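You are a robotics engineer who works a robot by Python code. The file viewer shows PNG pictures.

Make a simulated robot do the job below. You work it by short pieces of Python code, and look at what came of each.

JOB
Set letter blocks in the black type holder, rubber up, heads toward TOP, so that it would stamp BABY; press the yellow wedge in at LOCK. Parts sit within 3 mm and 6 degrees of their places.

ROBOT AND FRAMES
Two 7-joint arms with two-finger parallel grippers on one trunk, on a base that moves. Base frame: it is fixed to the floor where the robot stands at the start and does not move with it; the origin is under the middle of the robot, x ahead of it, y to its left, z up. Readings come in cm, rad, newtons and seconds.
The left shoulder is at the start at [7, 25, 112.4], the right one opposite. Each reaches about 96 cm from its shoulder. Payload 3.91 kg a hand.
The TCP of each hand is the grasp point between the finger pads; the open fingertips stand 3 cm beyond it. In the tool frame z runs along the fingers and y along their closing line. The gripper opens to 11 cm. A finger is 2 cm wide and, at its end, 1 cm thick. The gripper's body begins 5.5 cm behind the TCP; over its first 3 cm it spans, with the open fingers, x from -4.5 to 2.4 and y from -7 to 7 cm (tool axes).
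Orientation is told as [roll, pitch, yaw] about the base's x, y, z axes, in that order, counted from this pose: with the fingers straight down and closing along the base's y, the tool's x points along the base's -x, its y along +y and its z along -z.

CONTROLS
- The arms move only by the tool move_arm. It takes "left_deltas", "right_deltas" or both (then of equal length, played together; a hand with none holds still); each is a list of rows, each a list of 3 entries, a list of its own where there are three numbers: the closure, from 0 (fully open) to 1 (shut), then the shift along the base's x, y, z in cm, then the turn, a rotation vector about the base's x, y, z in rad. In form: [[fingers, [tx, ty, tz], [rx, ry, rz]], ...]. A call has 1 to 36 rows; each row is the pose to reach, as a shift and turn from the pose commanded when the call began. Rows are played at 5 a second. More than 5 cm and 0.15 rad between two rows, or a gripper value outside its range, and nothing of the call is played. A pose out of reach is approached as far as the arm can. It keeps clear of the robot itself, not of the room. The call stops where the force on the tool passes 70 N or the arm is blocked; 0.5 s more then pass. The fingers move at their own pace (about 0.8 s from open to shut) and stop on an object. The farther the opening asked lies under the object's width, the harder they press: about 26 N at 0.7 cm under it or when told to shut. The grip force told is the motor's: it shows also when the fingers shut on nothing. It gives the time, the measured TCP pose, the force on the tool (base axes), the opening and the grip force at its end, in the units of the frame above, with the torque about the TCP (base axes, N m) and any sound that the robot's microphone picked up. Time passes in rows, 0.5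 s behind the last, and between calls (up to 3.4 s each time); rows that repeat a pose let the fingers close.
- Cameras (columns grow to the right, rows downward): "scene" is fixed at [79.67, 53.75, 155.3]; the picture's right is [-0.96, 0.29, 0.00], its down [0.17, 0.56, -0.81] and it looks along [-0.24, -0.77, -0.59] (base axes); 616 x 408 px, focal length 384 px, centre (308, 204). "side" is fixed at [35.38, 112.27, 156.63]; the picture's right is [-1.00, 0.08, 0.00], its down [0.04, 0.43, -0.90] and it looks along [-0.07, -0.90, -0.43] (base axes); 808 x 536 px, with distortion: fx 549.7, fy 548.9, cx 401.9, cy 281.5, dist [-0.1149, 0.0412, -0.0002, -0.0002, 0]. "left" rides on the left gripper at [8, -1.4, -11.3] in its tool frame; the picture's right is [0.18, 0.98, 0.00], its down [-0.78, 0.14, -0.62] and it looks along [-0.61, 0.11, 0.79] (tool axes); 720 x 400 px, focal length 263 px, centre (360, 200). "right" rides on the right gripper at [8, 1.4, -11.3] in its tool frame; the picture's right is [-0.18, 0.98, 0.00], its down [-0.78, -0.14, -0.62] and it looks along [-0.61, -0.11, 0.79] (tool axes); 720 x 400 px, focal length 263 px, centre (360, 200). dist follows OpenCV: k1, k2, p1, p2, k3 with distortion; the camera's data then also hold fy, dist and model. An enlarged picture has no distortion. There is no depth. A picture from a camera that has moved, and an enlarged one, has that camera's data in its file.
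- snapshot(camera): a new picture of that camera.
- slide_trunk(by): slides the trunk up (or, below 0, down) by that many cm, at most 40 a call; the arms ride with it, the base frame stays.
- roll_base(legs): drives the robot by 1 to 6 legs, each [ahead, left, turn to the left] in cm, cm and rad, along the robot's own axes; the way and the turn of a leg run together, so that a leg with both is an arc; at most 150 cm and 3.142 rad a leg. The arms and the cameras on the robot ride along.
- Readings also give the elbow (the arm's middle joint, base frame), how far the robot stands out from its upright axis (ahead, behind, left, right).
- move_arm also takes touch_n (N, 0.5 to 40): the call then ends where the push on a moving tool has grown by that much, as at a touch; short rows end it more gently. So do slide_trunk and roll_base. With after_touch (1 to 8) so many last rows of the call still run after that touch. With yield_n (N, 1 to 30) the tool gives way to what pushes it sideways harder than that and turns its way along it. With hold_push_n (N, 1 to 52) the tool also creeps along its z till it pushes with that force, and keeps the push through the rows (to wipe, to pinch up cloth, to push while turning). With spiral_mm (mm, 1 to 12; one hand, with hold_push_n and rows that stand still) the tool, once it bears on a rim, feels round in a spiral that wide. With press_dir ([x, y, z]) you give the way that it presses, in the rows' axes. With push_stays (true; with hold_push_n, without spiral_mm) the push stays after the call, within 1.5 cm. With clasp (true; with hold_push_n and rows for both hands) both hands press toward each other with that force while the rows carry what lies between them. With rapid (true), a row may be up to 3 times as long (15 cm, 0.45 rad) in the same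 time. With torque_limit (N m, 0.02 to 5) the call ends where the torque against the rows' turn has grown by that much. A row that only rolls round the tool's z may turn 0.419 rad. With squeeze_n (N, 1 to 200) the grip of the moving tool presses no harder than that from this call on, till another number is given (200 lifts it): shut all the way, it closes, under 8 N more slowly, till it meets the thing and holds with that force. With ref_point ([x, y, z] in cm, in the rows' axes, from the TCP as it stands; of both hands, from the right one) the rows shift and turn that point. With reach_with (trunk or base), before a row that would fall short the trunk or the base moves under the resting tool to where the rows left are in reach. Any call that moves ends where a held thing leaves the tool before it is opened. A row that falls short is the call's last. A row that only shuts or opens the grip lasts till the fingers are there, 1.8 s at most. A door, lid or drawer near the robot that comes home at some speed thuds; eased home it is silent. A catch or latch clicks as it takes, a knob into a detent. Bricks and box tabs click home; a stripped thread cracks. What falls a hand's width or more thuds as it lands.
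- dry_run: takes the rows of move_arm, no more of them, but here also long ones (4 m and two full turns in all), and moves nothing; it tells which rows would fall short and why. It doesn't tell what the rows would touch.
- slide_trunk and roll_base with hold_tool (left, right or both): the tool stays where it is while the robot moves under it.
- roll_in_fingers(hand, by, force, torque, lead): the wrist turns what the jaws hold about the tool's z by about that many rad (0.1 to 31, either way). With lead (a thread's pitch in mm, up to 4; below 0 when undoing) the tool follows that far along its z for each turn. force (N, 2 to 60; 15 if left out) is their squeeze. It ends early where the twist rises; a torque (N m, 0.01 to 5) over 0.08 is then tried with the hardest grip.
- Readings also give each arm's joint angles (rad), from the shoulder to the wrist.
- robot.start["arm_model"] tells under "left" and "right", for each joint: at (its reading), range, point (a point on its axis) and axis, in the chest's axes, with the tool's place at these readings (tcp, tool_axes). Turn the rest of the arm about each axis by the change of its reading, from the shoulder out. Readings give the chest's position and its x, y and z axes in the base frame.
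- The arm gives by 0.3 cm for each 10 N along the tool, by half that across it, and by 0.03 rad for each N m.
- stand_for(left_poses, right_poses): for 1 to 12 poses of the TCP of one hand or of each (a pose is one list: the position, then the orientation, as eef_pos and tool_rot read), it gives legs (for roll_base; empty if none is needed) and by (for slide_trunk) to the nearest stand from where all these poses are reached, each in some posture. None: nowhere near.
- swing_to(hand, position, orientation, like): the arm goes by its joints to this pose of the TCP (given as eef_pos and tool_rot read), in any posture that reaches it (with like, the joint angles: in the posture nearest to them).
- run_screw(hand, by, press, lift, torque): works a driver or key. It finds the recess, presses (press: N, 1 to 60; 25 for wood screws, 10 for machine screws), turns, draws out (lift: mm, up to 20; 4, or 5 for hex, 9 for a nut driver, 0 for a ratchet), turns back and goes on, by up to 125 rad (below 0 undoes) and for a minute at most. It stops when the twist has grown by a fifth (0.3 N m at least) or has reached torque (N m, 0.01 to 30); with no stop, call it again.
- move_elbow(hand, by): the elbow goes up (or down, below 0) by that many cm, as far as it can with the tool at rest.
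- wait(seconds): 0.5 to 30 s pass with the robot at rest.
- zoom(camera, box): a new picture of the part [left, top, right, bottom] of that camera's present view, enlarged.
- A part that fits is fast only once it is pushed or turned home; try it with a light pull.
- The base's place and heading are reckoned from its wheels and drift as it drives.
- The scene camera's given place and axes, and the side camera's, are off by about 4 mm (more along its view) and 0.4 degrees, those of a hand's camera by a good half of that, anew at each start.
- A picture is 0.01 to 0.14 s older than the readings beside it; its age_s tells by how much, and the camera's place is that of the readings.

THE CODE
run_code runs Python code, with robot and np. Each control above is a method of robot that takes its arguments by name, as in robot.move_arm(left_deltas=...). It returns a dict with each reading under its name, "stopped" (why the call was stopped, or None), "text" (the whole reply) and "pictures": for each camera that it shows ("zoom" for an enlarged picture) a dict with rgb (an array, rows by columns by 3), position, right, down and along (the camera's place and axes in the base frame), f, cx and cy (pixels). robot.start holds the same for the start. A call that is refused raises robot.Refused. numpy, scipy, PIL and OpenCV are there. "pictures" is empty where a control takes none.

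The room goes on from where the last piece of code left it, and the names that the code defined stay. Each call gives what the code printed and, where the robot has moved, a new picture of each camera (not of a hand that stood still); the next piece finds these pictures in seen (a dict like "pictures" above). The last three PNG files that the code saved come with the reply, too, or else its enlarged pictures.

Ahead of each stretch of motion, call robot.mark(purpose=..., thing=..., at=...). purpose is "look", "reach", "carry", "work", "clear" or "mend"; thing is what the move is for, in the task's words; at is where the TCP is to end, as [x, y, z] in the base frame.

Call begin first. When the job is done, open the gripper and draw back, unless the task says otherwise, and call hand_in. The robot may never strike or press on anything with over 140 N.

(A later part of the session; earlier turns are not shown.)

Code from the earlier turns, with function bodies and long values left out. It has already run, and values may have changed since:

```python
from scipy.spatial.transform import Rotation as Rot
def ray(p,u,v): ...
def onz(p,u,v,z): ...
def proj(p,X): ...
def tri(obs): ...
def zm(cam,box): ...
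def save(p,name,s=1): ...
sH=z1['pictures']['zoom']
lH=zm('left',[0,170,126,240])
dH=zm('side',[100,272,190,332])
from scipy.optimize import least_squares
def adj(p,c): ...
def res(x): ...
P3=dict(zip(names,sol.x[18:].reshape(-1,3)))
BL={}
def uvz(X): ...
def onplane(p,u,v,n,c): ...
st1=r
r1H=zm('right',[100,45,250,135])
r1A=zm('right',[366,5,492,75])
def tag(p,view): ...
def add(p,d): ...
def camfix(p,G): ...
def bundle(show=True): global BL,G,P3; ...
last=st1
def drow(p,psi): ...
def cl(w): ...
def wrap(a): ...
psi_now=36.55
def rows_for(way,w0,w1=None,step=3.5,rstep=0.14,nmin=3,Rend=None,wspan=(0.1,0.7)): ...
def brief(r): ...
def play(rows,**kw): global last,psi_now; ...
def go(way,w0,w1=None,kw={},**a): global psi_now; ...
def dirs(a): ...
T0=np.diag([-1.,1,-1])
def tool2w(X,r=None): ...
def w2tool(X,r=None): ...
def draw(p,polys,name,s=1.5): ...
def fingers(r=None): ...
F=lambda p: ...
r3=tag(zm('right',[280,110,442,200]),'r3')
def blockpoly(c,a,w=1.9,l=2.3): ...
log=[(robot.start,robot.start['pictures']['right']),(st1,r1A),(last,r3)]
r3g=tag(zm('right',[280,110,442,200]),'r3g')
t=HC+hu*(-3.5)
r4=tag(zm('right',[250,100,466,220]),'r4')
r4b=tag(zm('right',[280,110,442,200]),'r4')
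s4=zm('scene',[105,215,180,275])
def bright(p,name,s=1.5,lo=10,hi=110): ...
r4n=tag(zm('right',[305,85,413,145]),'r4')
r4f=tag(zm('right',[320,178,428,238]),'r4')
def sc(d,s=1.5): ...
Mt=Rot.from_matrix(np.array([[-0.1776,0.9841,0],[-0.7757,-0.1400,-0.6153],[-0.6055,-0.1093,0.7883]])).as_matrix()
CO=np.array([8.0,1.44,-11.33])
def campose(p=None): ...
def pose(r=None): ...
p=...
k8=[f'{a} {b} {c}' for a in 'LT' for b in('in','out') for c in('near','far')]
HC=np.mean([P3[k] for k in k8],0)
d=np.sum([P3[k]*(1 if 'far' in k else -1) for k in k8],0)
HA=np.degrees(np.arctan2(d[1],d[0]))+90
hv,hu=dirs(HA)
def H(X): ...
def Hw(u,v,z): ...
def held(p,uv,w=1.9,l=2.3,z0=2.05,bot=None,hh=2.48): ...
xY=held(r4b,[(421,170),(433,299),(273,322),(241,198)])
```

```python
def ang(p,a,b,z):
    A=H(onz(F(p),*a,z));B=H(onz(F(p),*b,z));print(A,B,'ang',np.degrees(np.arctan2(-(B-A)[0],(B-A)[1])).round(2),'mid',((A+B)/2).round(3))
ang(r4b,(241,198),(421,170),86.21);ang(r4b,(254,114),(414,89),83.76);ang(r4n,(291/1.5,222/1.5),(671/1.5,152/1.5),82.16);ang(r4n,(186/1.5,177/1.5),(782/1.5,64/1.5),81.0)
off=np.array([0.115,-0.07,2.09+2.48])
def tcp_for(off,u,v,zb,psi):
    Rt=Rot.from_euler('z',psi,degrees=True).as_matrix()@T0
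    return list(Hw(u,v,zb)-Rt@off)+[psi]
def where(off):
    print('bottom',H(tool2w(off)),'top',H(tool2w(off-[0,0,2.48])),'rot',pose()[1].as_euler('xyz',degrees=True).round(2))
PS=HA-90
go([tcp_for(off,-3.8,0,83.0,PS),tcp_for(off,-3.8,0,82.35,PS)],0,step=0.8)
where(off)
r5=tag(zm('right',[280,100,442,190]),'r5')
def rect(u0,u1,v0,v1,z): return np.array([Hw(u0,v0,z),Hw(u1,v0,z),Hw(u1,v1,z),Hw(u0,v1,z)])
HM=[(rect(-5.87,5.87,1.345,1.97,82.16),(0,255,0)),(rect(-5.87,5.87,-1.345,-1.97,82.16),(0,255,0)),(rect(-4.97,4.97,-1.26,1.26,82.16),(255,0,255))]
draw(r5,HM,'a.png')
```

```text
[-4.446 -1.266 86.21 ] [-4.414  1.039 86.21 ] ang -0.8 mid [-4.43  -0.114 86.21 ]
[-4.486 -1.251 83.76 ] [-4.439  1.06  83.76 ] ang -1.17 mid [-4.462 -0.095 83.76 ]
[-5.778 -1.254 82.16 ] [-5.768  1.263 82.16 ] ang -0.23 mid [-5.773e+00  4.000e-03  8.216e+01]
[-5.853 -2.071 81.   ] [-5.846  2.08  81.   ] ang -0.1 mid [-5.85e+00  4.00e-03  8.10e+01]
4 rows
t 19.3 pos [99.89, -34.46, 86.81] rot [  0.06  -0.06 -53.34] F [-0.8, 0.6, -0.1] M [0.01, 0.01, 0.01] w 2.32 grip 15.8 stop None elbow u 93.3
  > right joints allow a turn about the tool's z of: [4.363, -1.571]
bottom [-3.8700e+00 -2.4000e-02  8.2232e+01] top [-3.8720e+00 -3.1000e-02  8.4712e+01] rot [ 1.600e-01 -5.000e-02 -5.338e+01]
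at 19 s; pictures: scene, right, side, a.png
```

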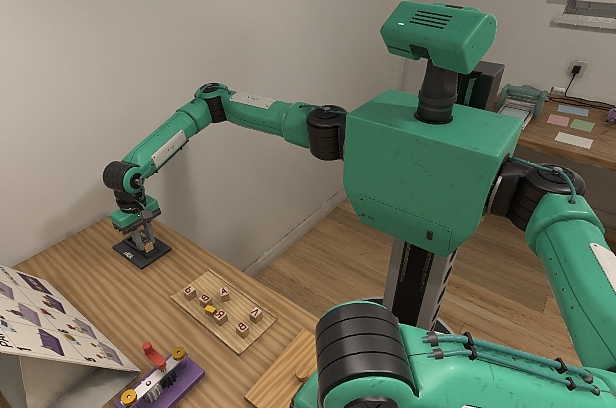

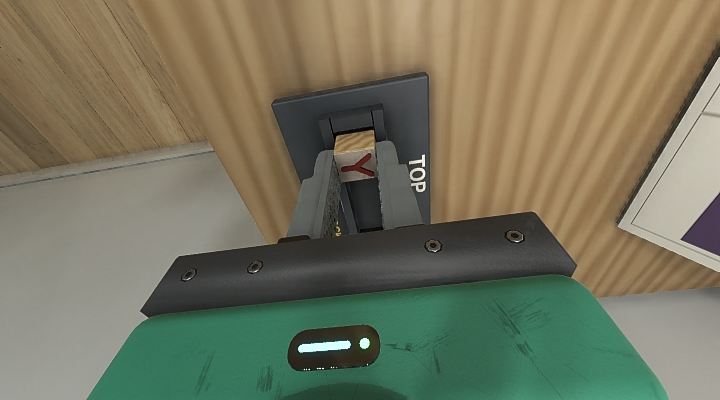

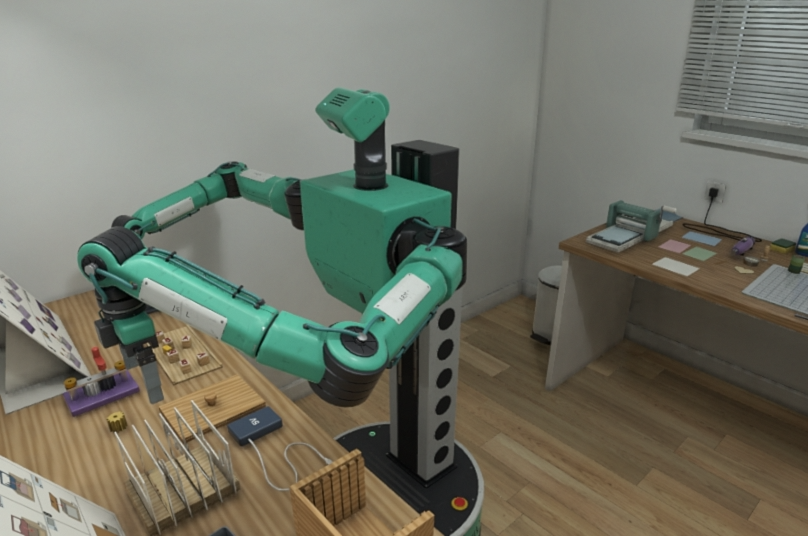

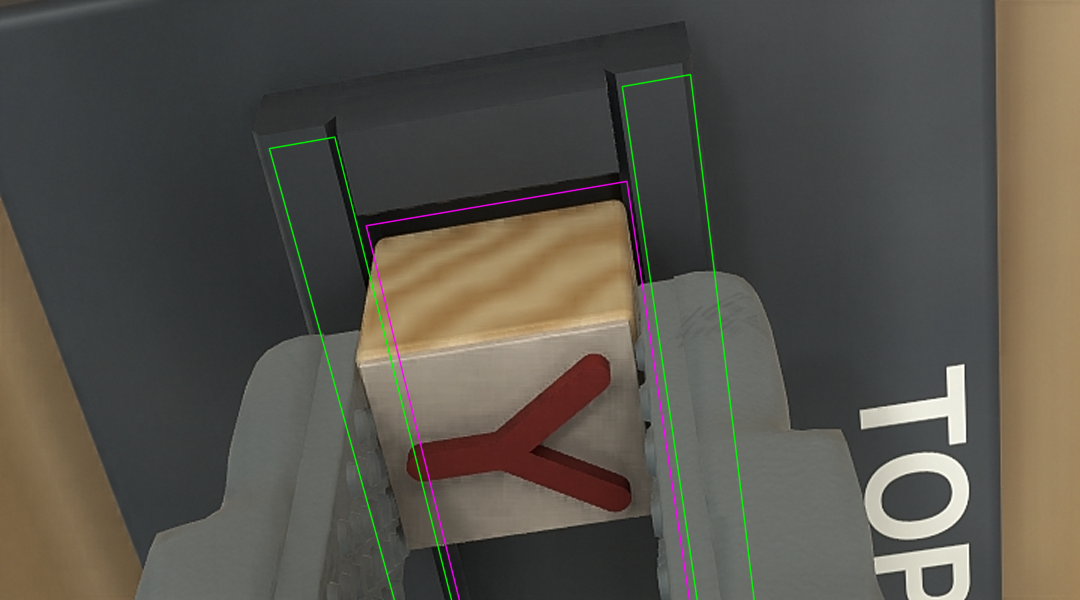

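```python
def hrows(steps,w):
    return [[cl(w),(s[0]*hu+s[1]*hv+np.array([0,0,s[2]])).round(4).tolist(),[0,0,float(np.radians(s[3])) if len(s)>3 else 0]] for s in steps]
play(hrows([(-0.02,-0.05,-0.2,0.2),(-0.04,-0.05,-0.5,0.3),(-0.07,-0.05,-0.8,0.3),(-0.08,-0.05,-1.05,0.3),(-0.08,-0.05,-1.2,0.3),(-0.08,-0.05,-1.3,0.3),(-0.08,-0.05,-1.4,0.3)],0),touch_n=4)
where(off)
r6=tag(zm('right',[280,100,442,190]),'r6');draw(r6,HM,'a.png')
s6=zm('scene',[120,225,166,256]);s6['cam']='scene';draw(s6,HM+[(rect(-4.83,-2.93,-1.15,1.15,83.48),(255,255,0))],'b.png')
```

```text
t 21.2 pos [99.95, -34.59, 85.72] rot [ -0.06   0.   -52.83] F [-1.9, 0.8, 2.0] M [0.03, 0.05, -0.04] w 2.32 grip 15.5 stop stopped in row 7 (right hand): the force on the tool changed by as much as was asked; the commanded pose now lies on the row's line, as far along as the tool got elbow u 93.4
  > right joints allow a turn about the tool's z of: [4.363, -1.571]
  > stopped in row 7 (right hand): the force on the tool changed by as much as was asked; the commanded pose now lies on the row's line, as far along as the tool got
bottom [-3.9170e+00  3.4000e-02  8.1131e+01] top [-3.9180e+00  3.1000e-02  8.3611e+01] rot [ 6.000e-02 -2.000e-02 -5.283e+01]
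at 21 s; pictures: scene, right, side, a.png, b.png
```

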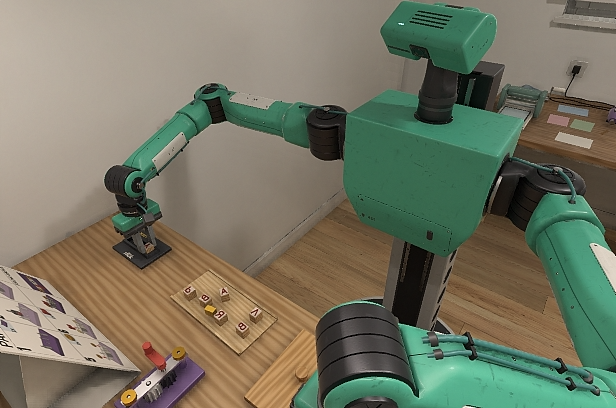

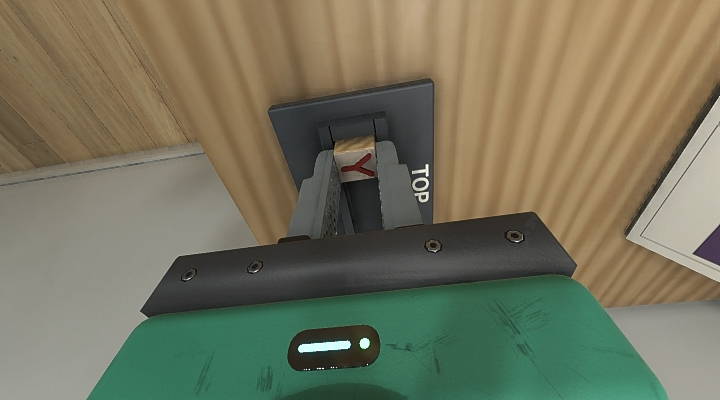

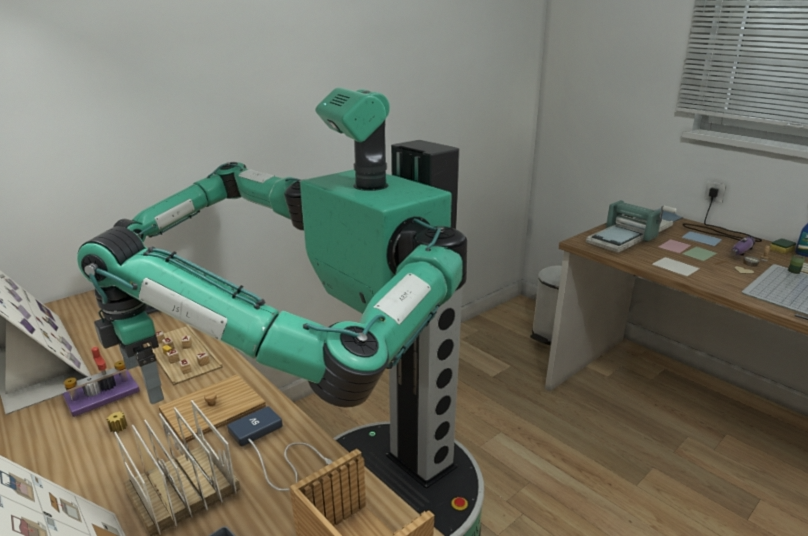

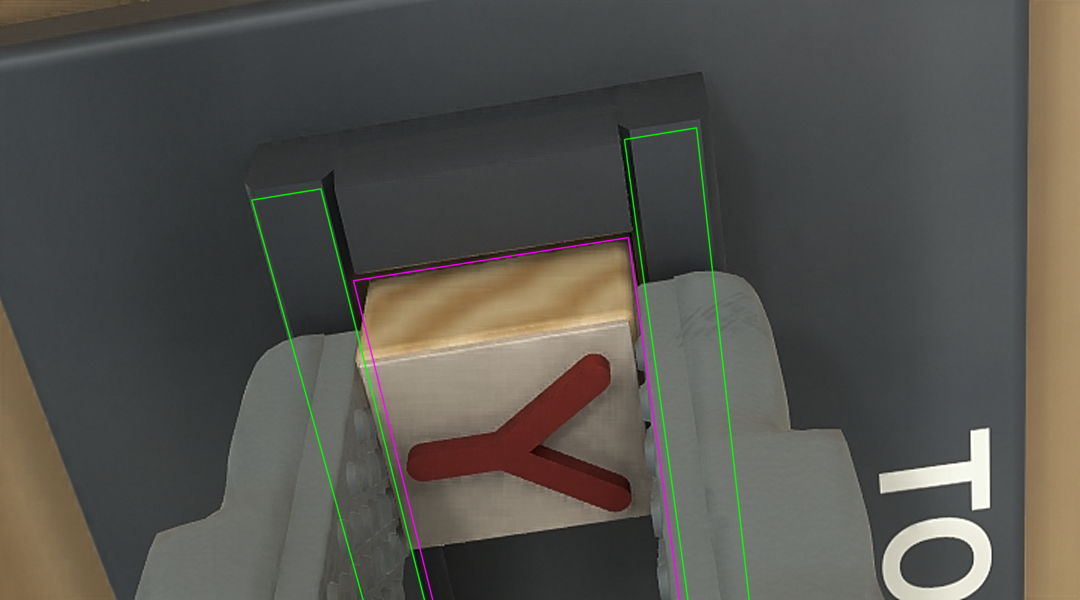

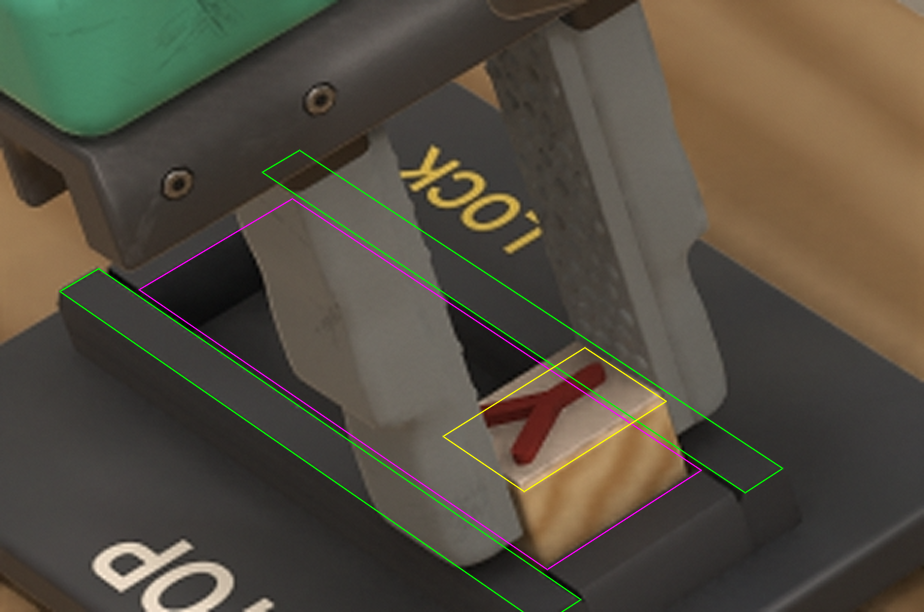

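```python
def release_and_reach(name,thing,o,w,placed,zh=87.3):
    p,_=pose()
    robot.mark(purpose='clear',thing=placed,at=[p[0],p[1],p[2]])
    play([[cl(w),[0,0,0],[0,0,0]]])
    c,a=BL[name];h,rt=dirs(a);g=c+o*rt;p,_=pose()
    robot.mark(purpose='reach',thing=thing,at=[g[0],g[1],85.05])
    go([[p[0],p[1],88.5,psi_now],[p[0],p[1],91,psi_now-3],[g[0],g[1],91,a-90],[g[0],g[1],zh,a-90]],w)
    print('target in tool',w2tool(c).round(2),pose()[1].as_euler('xyz',degrees=True).round(2))
    return g,a
g,a=release_and_reach('B1','letter block B',0.35,3.3,'letter block Y')
r7=tag(zm('right',[240,70,456,190]),'r7');st7=last
def foot(z):
    w=last['right_width']/2;o=[]
    for s in(1,-1):
        X=tool2w([[1,s*w,3],[-1,s*w,3],[-1,s*(w+1.1),3],[1,s*(w+1.1),3]]);X[:,2]=z;o.append((X,(0,255,0)))
    return o
draw(r7,foot(82.98)+[(blockpoly(*BL['B1']),(255,255,0)),(blockpoly(*BL['W'],1.36,2.36),(255,0,255))],'a.png')
s7=zm('scene',[120,225,166,256]);s7['cam']='scene';draw(s7,HM+[(rect(-4.83,-2.93,-1.15,1.15,83.48),(255,255,0))],'b.png')
```

```text
t 21.9 pos [99.92, -34.54, 85.72] rot [ -0.06   0.11 -52.83] F [0.5, 0.6, 0.6] M [-0.02, 0.02, 0.01] w 3.36 grip 0.1 stop None elbow u 93.4
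  > right joints allow a turn about the tool's z of: [4.363, -1.571]
14 rows
t 25.2 pos [85.73, -11.74, 87.26] rot [  -0.17   -0.34 -140.2 ] F [0.5, -0.2, -0.8] M [-0.01, 0.0, -0.01] w 3.36 grip 0.0 stop None elbow u 88.8
  > right joints allow a turn about the tool's z of: [2.094, -3.84]
target in tool [ 0.42 -0.13  4.29] [  -0.2    -0.32 -140.14]
at 25 s; pictures: scene, right, side, a.png, b.png
```

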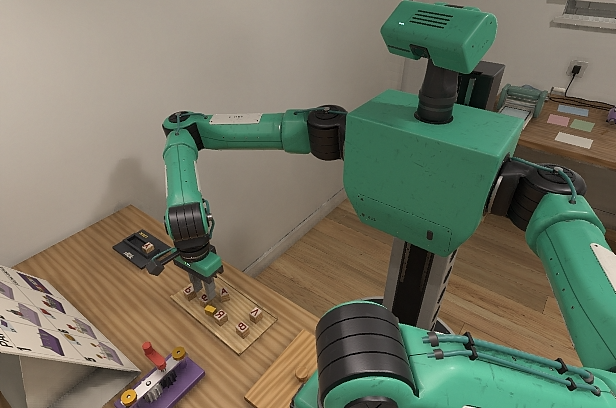

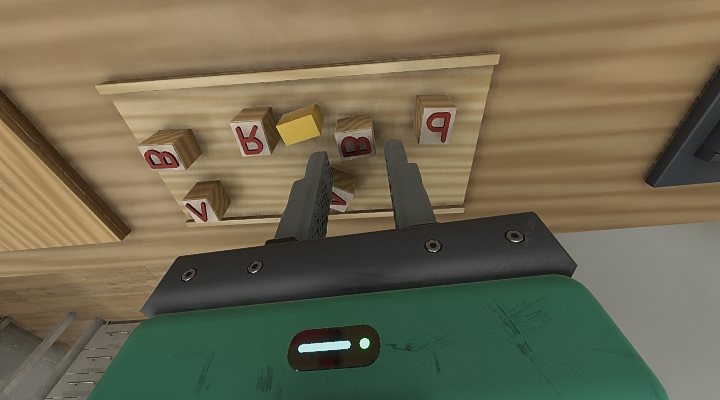

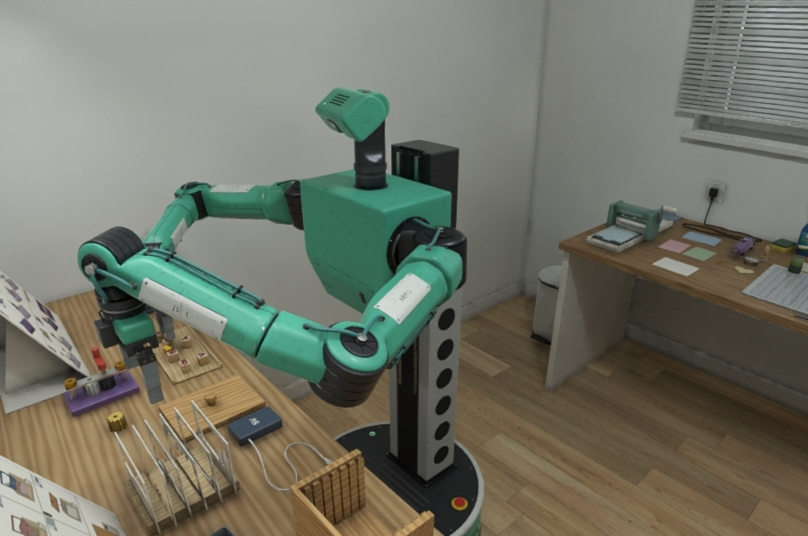

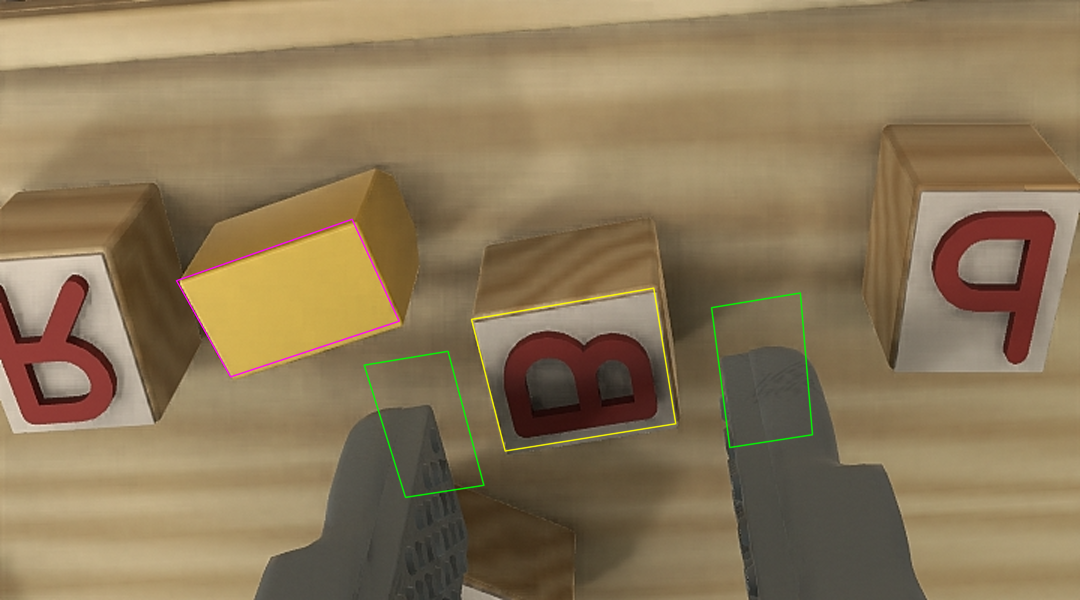

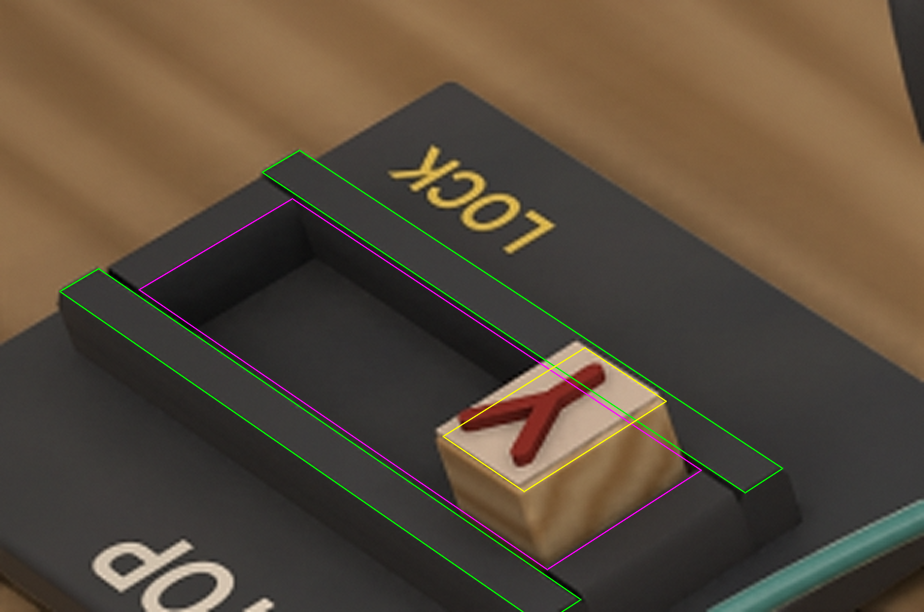

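```python
r7W=tag(zm('right',[265,98,355,148]),'r7');save(r7W,'w.png',1.5)
c,a=BL['B1'];h,rt=dirs(a);g=c+0.36*rt+0.05*h
go([[g[0],g[1],85.05,a-90]],3.3,step=1.2,kw=dict(touch_n=5))
print(w2tool(c))
assert last['stopped'] is None
def grip():
    play([[1.0,[0,0,0],[0,0,0]]],squeeze_n=18)
    assert 2.1<last['right_width']<2.5
def carry(thing,off,u,zb=84.1):
    p,_=pose();t=tcp_for(off,u,0,zb,PS)
    robot.mark(purpose='carry',thing=thing,at=[t[0],t[1],85.6])
    go([[p[0],p[1],88.5,psi_now],[p[0],p[1],92,psi_now+3],[t[0],t[1],92,PS],t],0)
    where(off)
PS=HA-90+0.3
grip();zt=pose()[0][2]-82.98
off=np.array([w2tool(c)[0],-0.05,zt+2.48])
carry('letter block B',off,-1.65)
r8=tag(zm('right',[270,70,486,190]),'r8');draw(r8,HM+[(rect(-4.83,-2.93,-1.15,1.15,83.5),(255,255,0))],'a.png')
r8b=tag(zm('right',[280,110,442,200]),'r8');save(r8b,'b.png',1.5)
```

```text
4 rows
t 26.6 pos [85.74, -11.85, 85.13] rot [   0.23   -0.17 -139.92] F [-0.2, -0.1, -1.0] M [-0.02, 0.0, -0.01] w 3.36 grip 0.1 stop None elbow u 89.3
  > right joints allow a turn about the tool's z of: [2.094, -3.84]
[ 2.31604335e-01 -1.68520293e-03  2.18394371e+00]
t 27.9 pos [85.64, -11.77, 84.88] rot [-6.0000e-02  2.3000e-01 -1.3997e+02] F [-0.2, 0.5, 0.4] M [0.01, 0.0, -0.03] w 2.3 grip 16.0 stop None elbow u 89.2
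  > right joints allow a turn about the tool's z of: [2.094, -3.84]
15 rows
t 31.4 pos [101.33, -36.5, 88.58] rot [  0.17  -0.11 -53.11] F [0.6, 0.8, -0.4] M [0.03, 0.02, 0.02] w 2.31 grip 15.8 stop None elbow u 93.4
  > right joints allow a turn about the tool's z of: [4.363, -1.571]
bottom [-1.524 -0.096 84.023] top [-1.528 -0.093 86.503] rot [-5.000e-02 -9.000e-02 -5.311e+01]
at 31 s; pictures: scene, right, side, w.png, a.png, b.png
```

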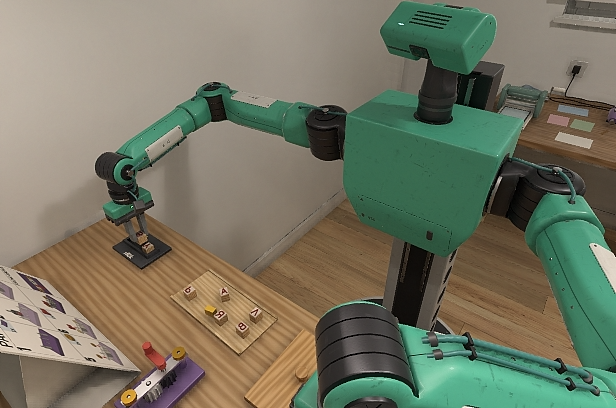

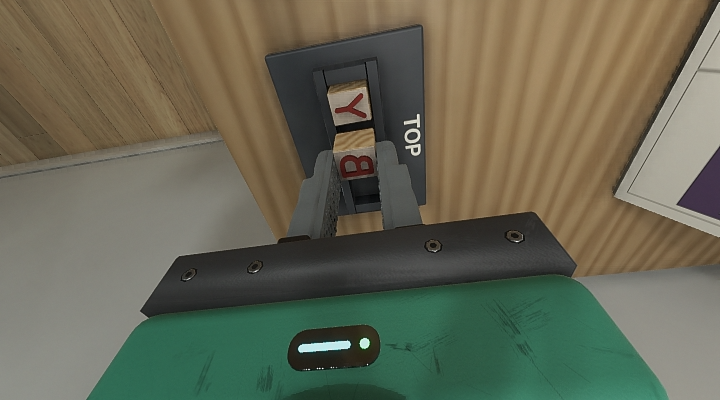

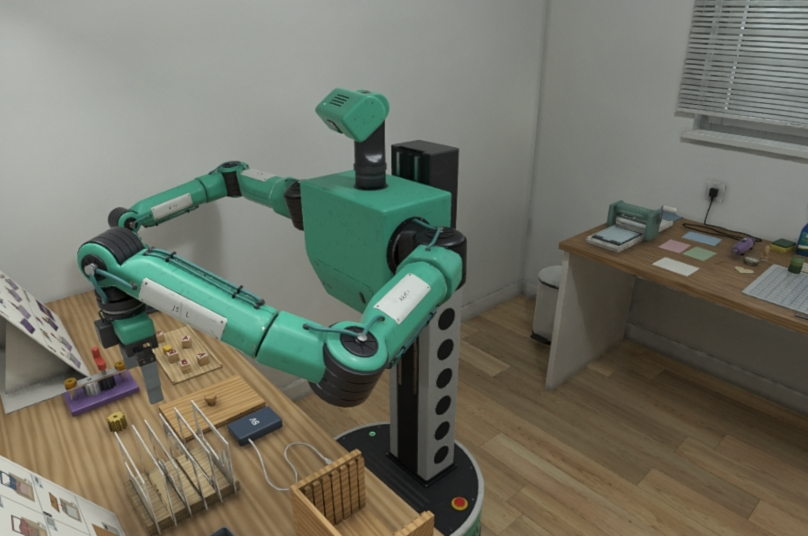

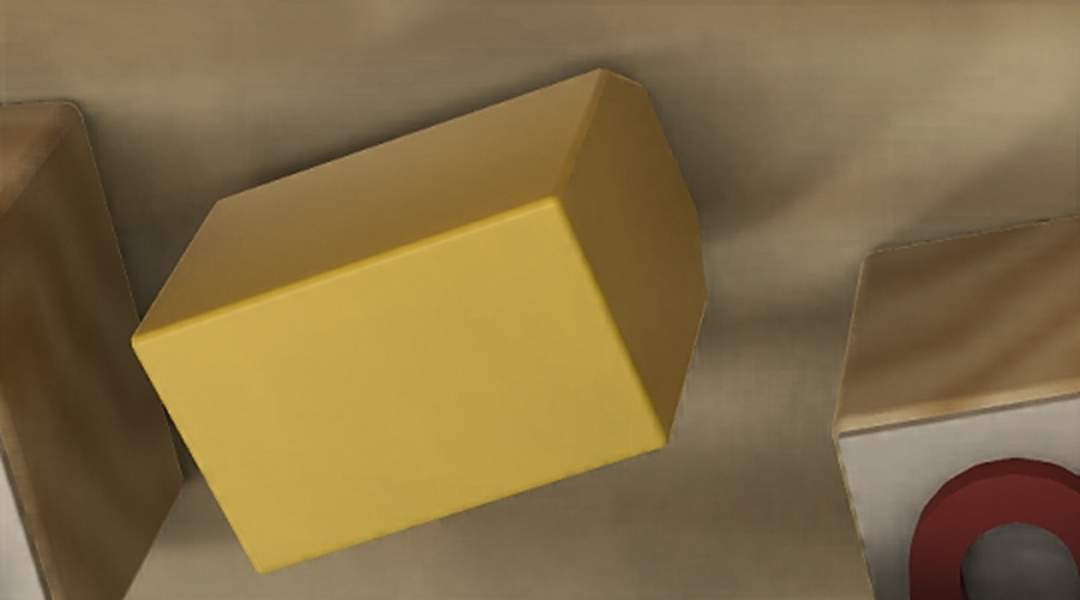

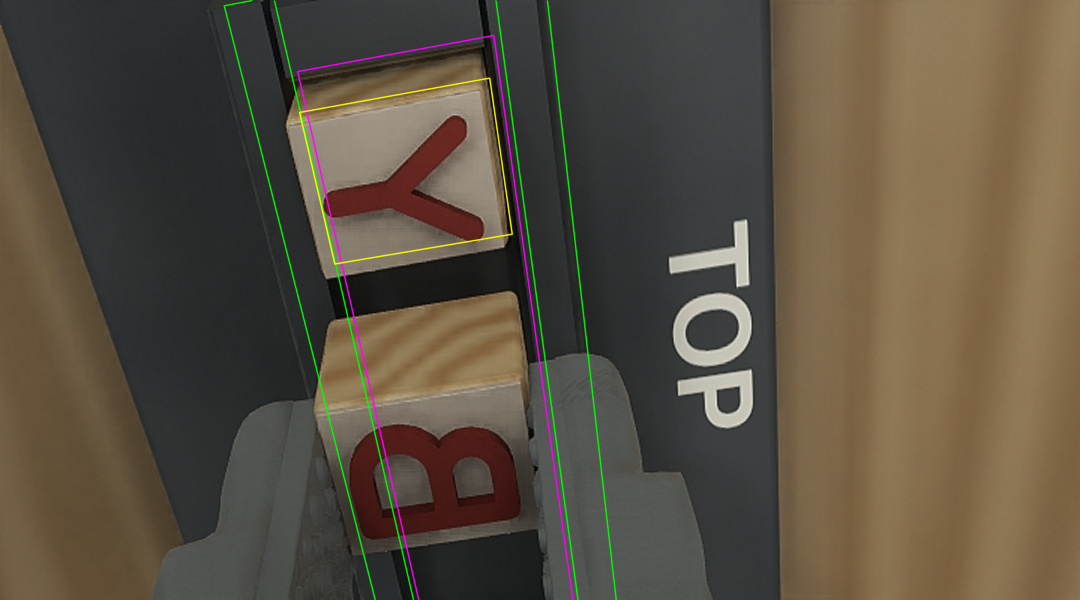

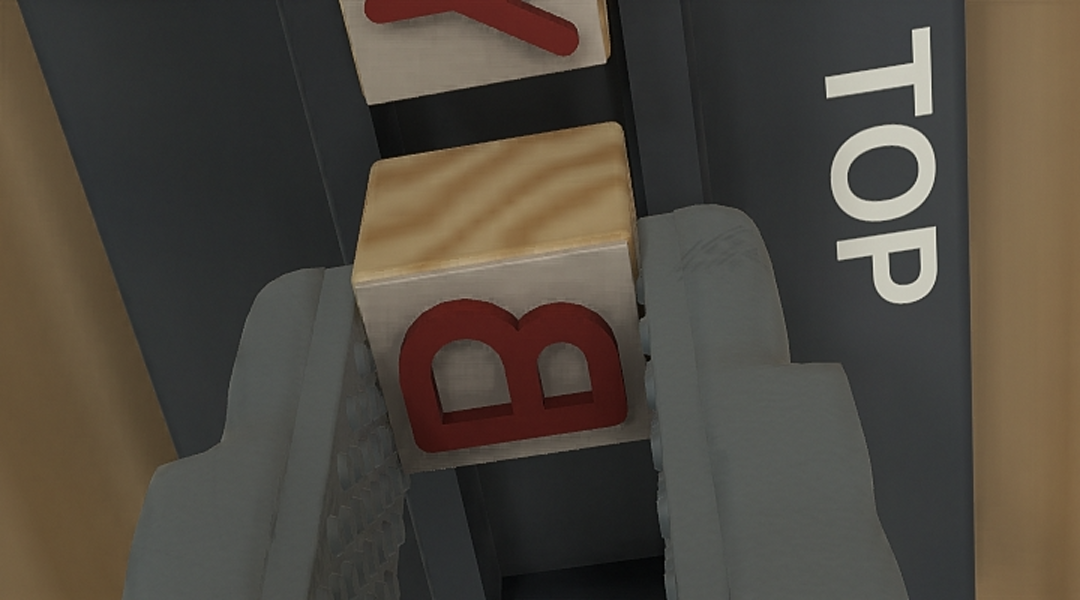

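```python
HP={'Lon':(-5.87,-1.97,82.16),'Lin':(-5.87,-1.345,82.16),'Tin':(-5.87,1.345,82.16),'Ton':(-5.87,1.97,82.16),'EnL':(-4.97,-1.263,82.2),'EnT':(-4.97,1.263,82.2),'FfL':(4.92,-1.255,81.02),'FfT':(4.92,1.255,81.02),'EfL':(4.97,-1.263,82.18),'EfT':(4.97,1.263,82.18),
'Lof':(5.87,-1.97,82.16),'Lif':(5.87,-1.345,82.16),'Tif':(5.87,1.345,82.16),'Tof':(5.87,1.97,82.16)}
def locate(obs,s=1.5):
    """shift of the hand (world) that fits the known holder points; obs: (pic,point,u,v)"""
    prior=0.35*(np.array(last['right_eef_pos'])-pose()[0])
    def f(d):
        r=[(proj(F(p),Hw(*(HP[k] if isinstance(k,str) else k))-d)-np.array([u,v])/s)/1.5 for p,k,u,v in obs]
        return np.r_[np.concatenate(r),(d-prior)/0.06]
    so=least_squares(f,np.zeros(3));print('shift uvz',np.round([so.x@hu,so.x@hv,so.x[2]],3),so.fun.round(1));return so.x
def face(p,uv,z,d=0,s=1.5):
    X=np.array([H(onz(F(p),u/s,v/s,z-(d[2] if np.ndim(d) else 0))+d) for u,v in uv]);HL,HR,FR,FL=X
    h=(HL+HR-FR-FL)/2;r=(HR+FR-HL-FL)/2
    print('centre',X.mean(0).round(3),'len %.2f wid %.2f ang %.1f %.1f'%(np.linalg.norm(h),np.linalg.norm(r),np.degrees(np.arctan2(-h[0],h[1])),np.degrees(np.arctan2(r[1],r[0]))));return X.mean(0)
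d=locate([(r8,'EnL',286,77),(r8,'EnT',484,44),(r8,'Lon',213,9),(r8b,'FfL',502,578)])
face(r8,[(483,89),(506,246),(327,277),(289,124)],83.52,d)
face(s7,[(518,482),(437,430),(578,341),(661,392)],83.52)
x=held(r8b,np.array([(626,245),(649,438),(406,474),(355,287)])/1.5,z0=zt)
print(zt,'B top',H(tool2w(x[:3])+d),'bottom',H(tool2w(x[:3]+[0,0,2.48])+d))
# wedge profile
c,a=BL['W'];h,rt=dirs(a)
for uv in [(555,198),(603,68),(643,86),(698,214),(707,300),(666,445)]:
    X=onplane(F(r7W),uv[0]/1.5,uv[1]/1.5,h,c@h+1.19);print(round((X-c)@rt,2),round(X[2],2))
```

```text
shift uvz [-0.03   0.134 -0.063] [ 0.2  0.3 -0.2 -1.1  0.1  0.9  0.7 -0.4  1.3  0.9 -0.5]
centre [-3.804e+00  2.500e-02  8.352e+01] len 2.34 wid 1.93 ang 0.2 0.2
centre [-3.724e+00 -2.400e-02  8.352e+01] len 2.30 wid 1.86 ang 0.1 1.3
in tool [ 0.166 -0.091  2.174] [ 0.21 -0.72  0.53] [-0.7  0.6  1.6 -0.4 -1.4 -0.5  0.5  0.3  0.1  0.2 -0.6]
2.1708961628727224 B top [-1.4310e+00  1.0000e-03  8.6437e+01] bottom [-1.4270e+00 -2.0000e-03  8.3957e+01]
-0.6 82.9
-0.62 81.02
-0.29 80.37
0.49 80.38
0.78 80.99
0.76 82.95
at 31 s; pictures: none, as the robot has not moved
```

```python
off=x[:3]+[0,0,2.48]
def lower(u0,v0,zb,u_mid,u_end,dpsi=0):
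    a=u_mid-u0;b=u_end-u0;D=81.06-zb
    st=[(a*0.6,-v0*0.7,-0.4,dpsi*.6),(a,-v0,-0.9,dpsi),(a,-v0,D+1.5,dpsi),(a,-v0,D+1.15,dpsi),(a,-v0,D+0.8,dpsi),((a+b)/2,-v0,D+0.5,dpsi),(b,-v0,D+0.25,dpsi),(b,-v0,D+0.08,dpsi),(b,-v0,D-0.05,dpsi),(b,-v0,D-0.17,dpsi),(b,-v0,D-0.27,dpsi)]
    play(hrows(st,0),touch_n=4);where(off)
def shots():
    a=tag(zm('right',[260,40,476,240]),'x');b=zm('scene',[120,225,166,256]);b['cam']='scene';return a,b
lower(-1.43,0,83.96,-1.62,-1.83)
r9,s9=shots();draw(r9,HM,'a.png');draw(s9,HM+[(rect(u-.95,u+.95,-1.15,1.15,83.57),(255,255,0)) for u in(-3.85,-1.8)],'b.png')
```

```text
t 33.7 pos [101.1, -36.23, 85.87] rot [  0.11  -0.34 -52.94] F [2.1, -1.2, -0.7] M [-0.08, -0.08, 0.0] w 2.31 grip 16.0 stop stopped in row 9 (right hand): the force on the tool changed by as much as was asked; the commanded pose now lies on the row's line, as far along as the tool got elbow u 93.5
  > right joints allow a turn about the tool's z of: [4.363, -1.571]
  > stopped in row 9 (right hand): the force on the tool changed by as much as was asked; the commanded pose now lies on the row's line, as far along as the tool got
bottom [-1.758 -0.188 81.403] top [-1.773 -0.192 83.883] rot [  0.1   -0.36 -53.07]
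at 34 s; pictures: scene, right, side, a.png, b.png
```

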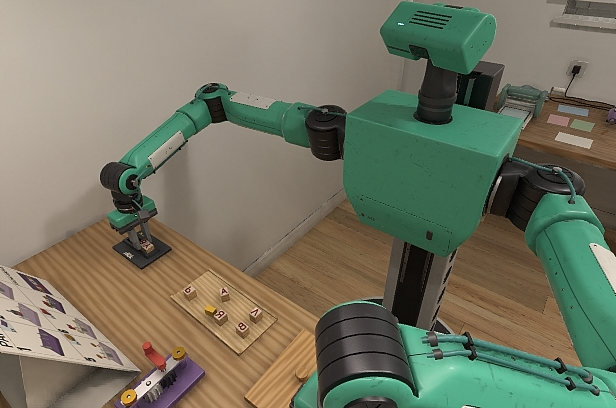

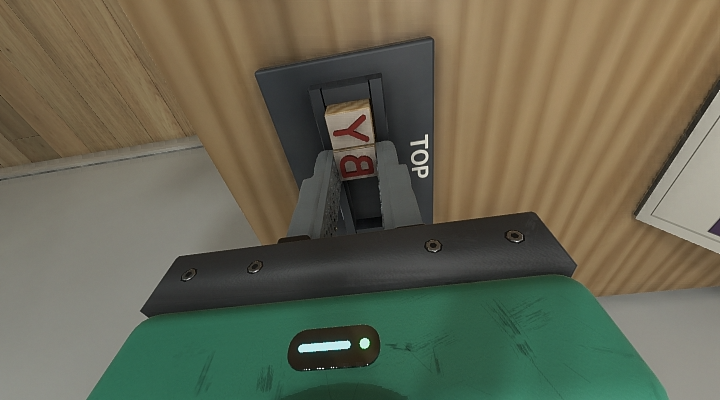

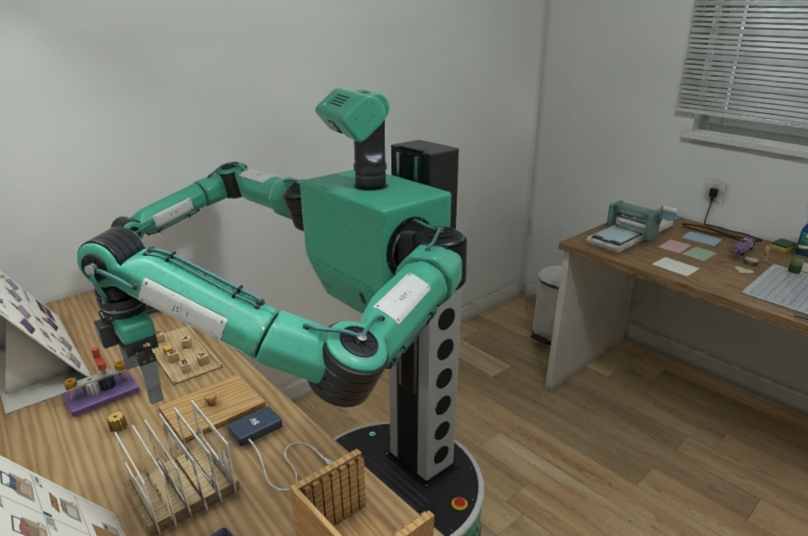

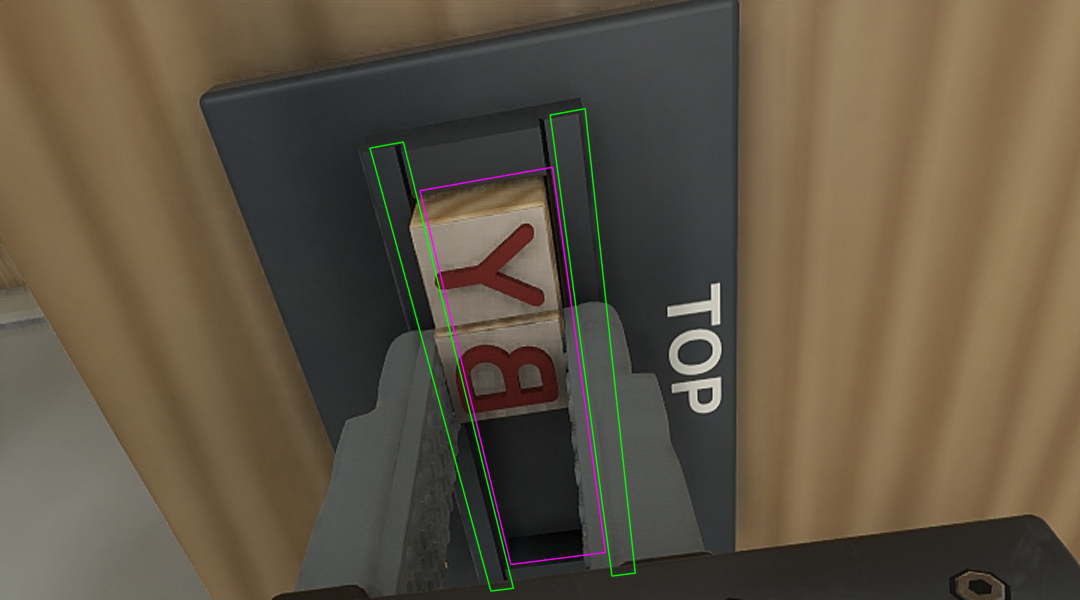

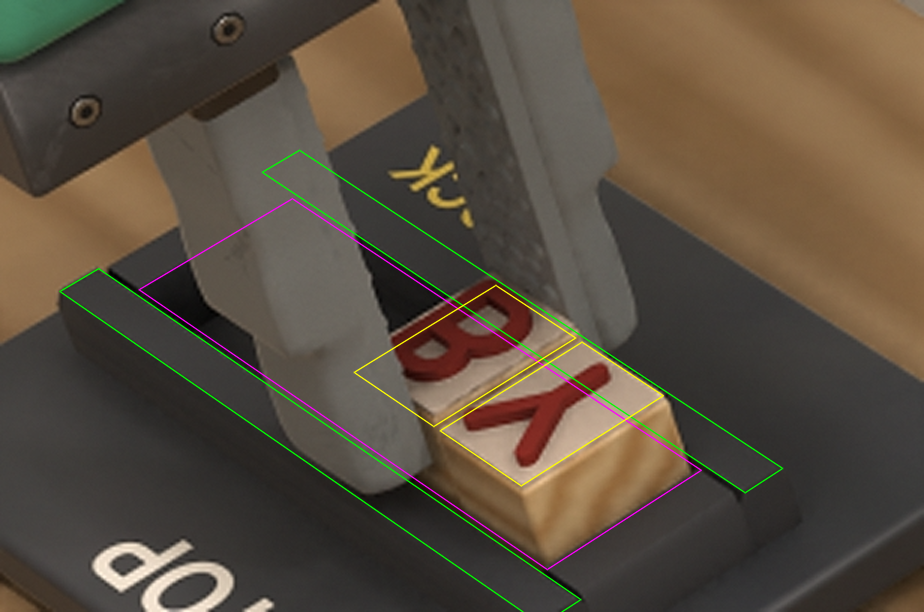

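```python
play(hrows([(0.03,0,-0.1),(0.04,0,-0.2),(0.04,0,-0.3),(0.04,0,-0.38)],0),touch_n=5);where(off)
r9,s9=shots();save(r9,'a.png',1.5);draw(s9,HM+[(rect(u-.95,u+.95,-1.15,1.15,83.57),(255,255,0)) for u in(-3.85,-1.8)],'b.png')
```

```text
t 34.8 pos [101.06, -36.24, 85.61] rot [  0.23  -0.29 -53.  ] F [1.6, -2.4, 1.0] M [-0.06, -0.05, -0.01] w 2.31 grip 15.5 stop None elbow u 93.5
  > right joints allow a turn about the tool's z of: [4.363, -1.571]
bottom [-1.851 -0.251 80.946] top [-1.865 -0.257 83.426] rot [  0.14  -0.32 -53.07]
at 35 s; pictures: scene, side, a.png, b.png
```

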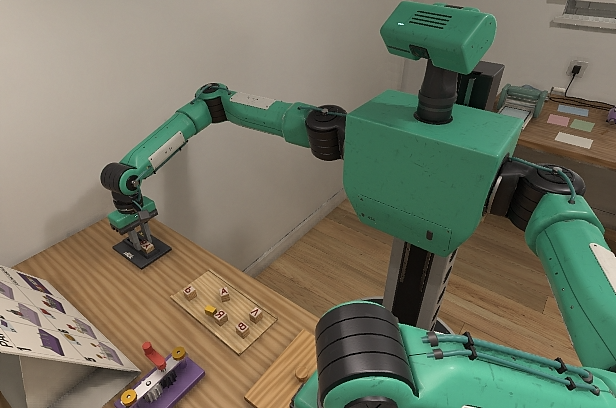

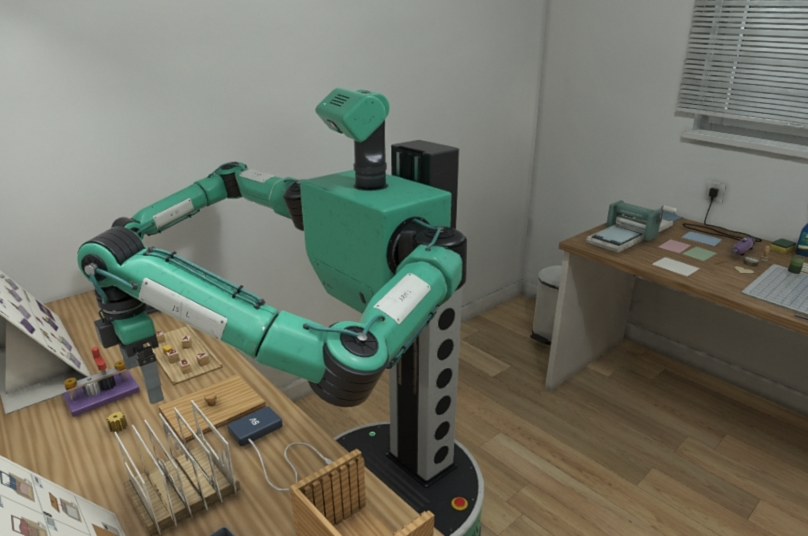

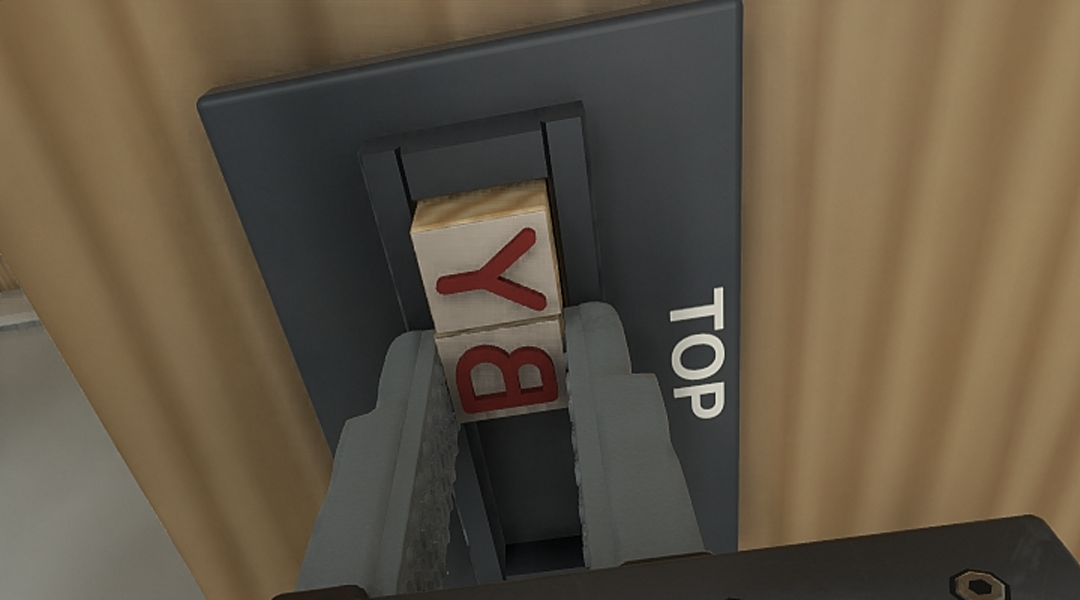

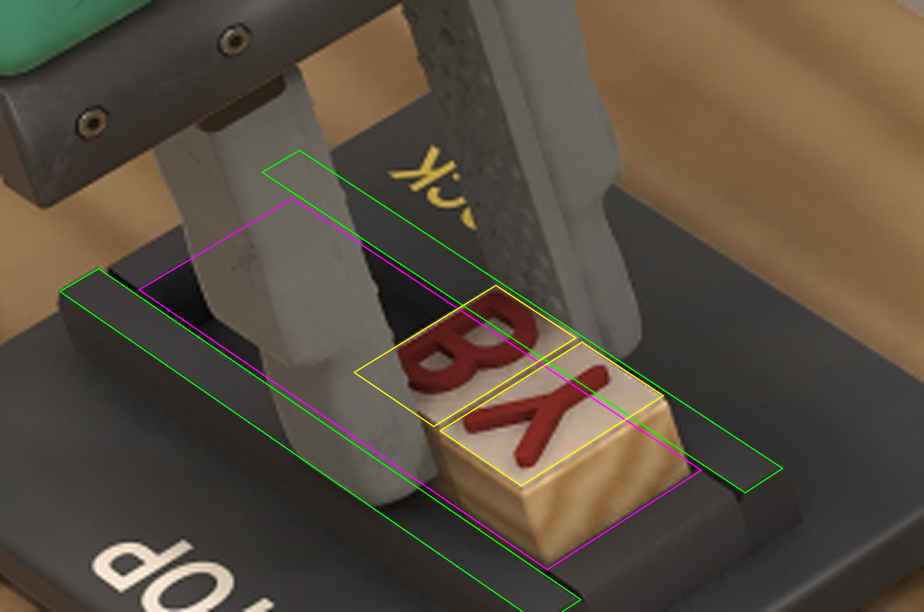

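```python
g,a=release_and_reach('A','letter block A',0.2,3.5,'letter block B',zh=87.0)
r10=tag(zm('right',[240,70,456,190]),'r10')
draw(r10,foot(82.98)+[(blockpoly(*BL['A']),(255,255,0)),(blockpoly(*BL['W'],1.36,2.36),(255,0,255))],'a.png')
s10=zm('scene',[120,225,166,256]);s10['cam']='scene';draw(s10,HM+[(rect(u-.95,u+.95,-1.15,1.15,83.55),(255,255,0)) for u in(-3.88,-1.88)],'b.png')
```

```text
t 35.8 pos [101.08, -36.19, 85.54] rot [  0.11  -0.23 -53.  ] F [-1.6, 0.1, 0.1] M [0.02, -0.02, 0.0] w 3.52 grip 0.1 stop None elbow u 93.6
  > right joints allow a turn about the tool's z of: [4.363, -1.571]
19 rows
t 40.2 pos [81.28, -12.18, 87.06] rot [ 4.600e-01 -1.100e-01 -1.751e+02] F [0.9, -0.2, 0.9] M [-0.01, -0.02, -0.02] w 3.52 grip 0.1 stop None elbow u 89.1
  > right joints allow a turn about the tool's z of: [1.396, -4.538]
target in tool [ 0.3  -0.01  4.14] [   0.32   -0.2  -175.2 ]
at 40 s; pictures: scene, right, side, a.png, b.png
```

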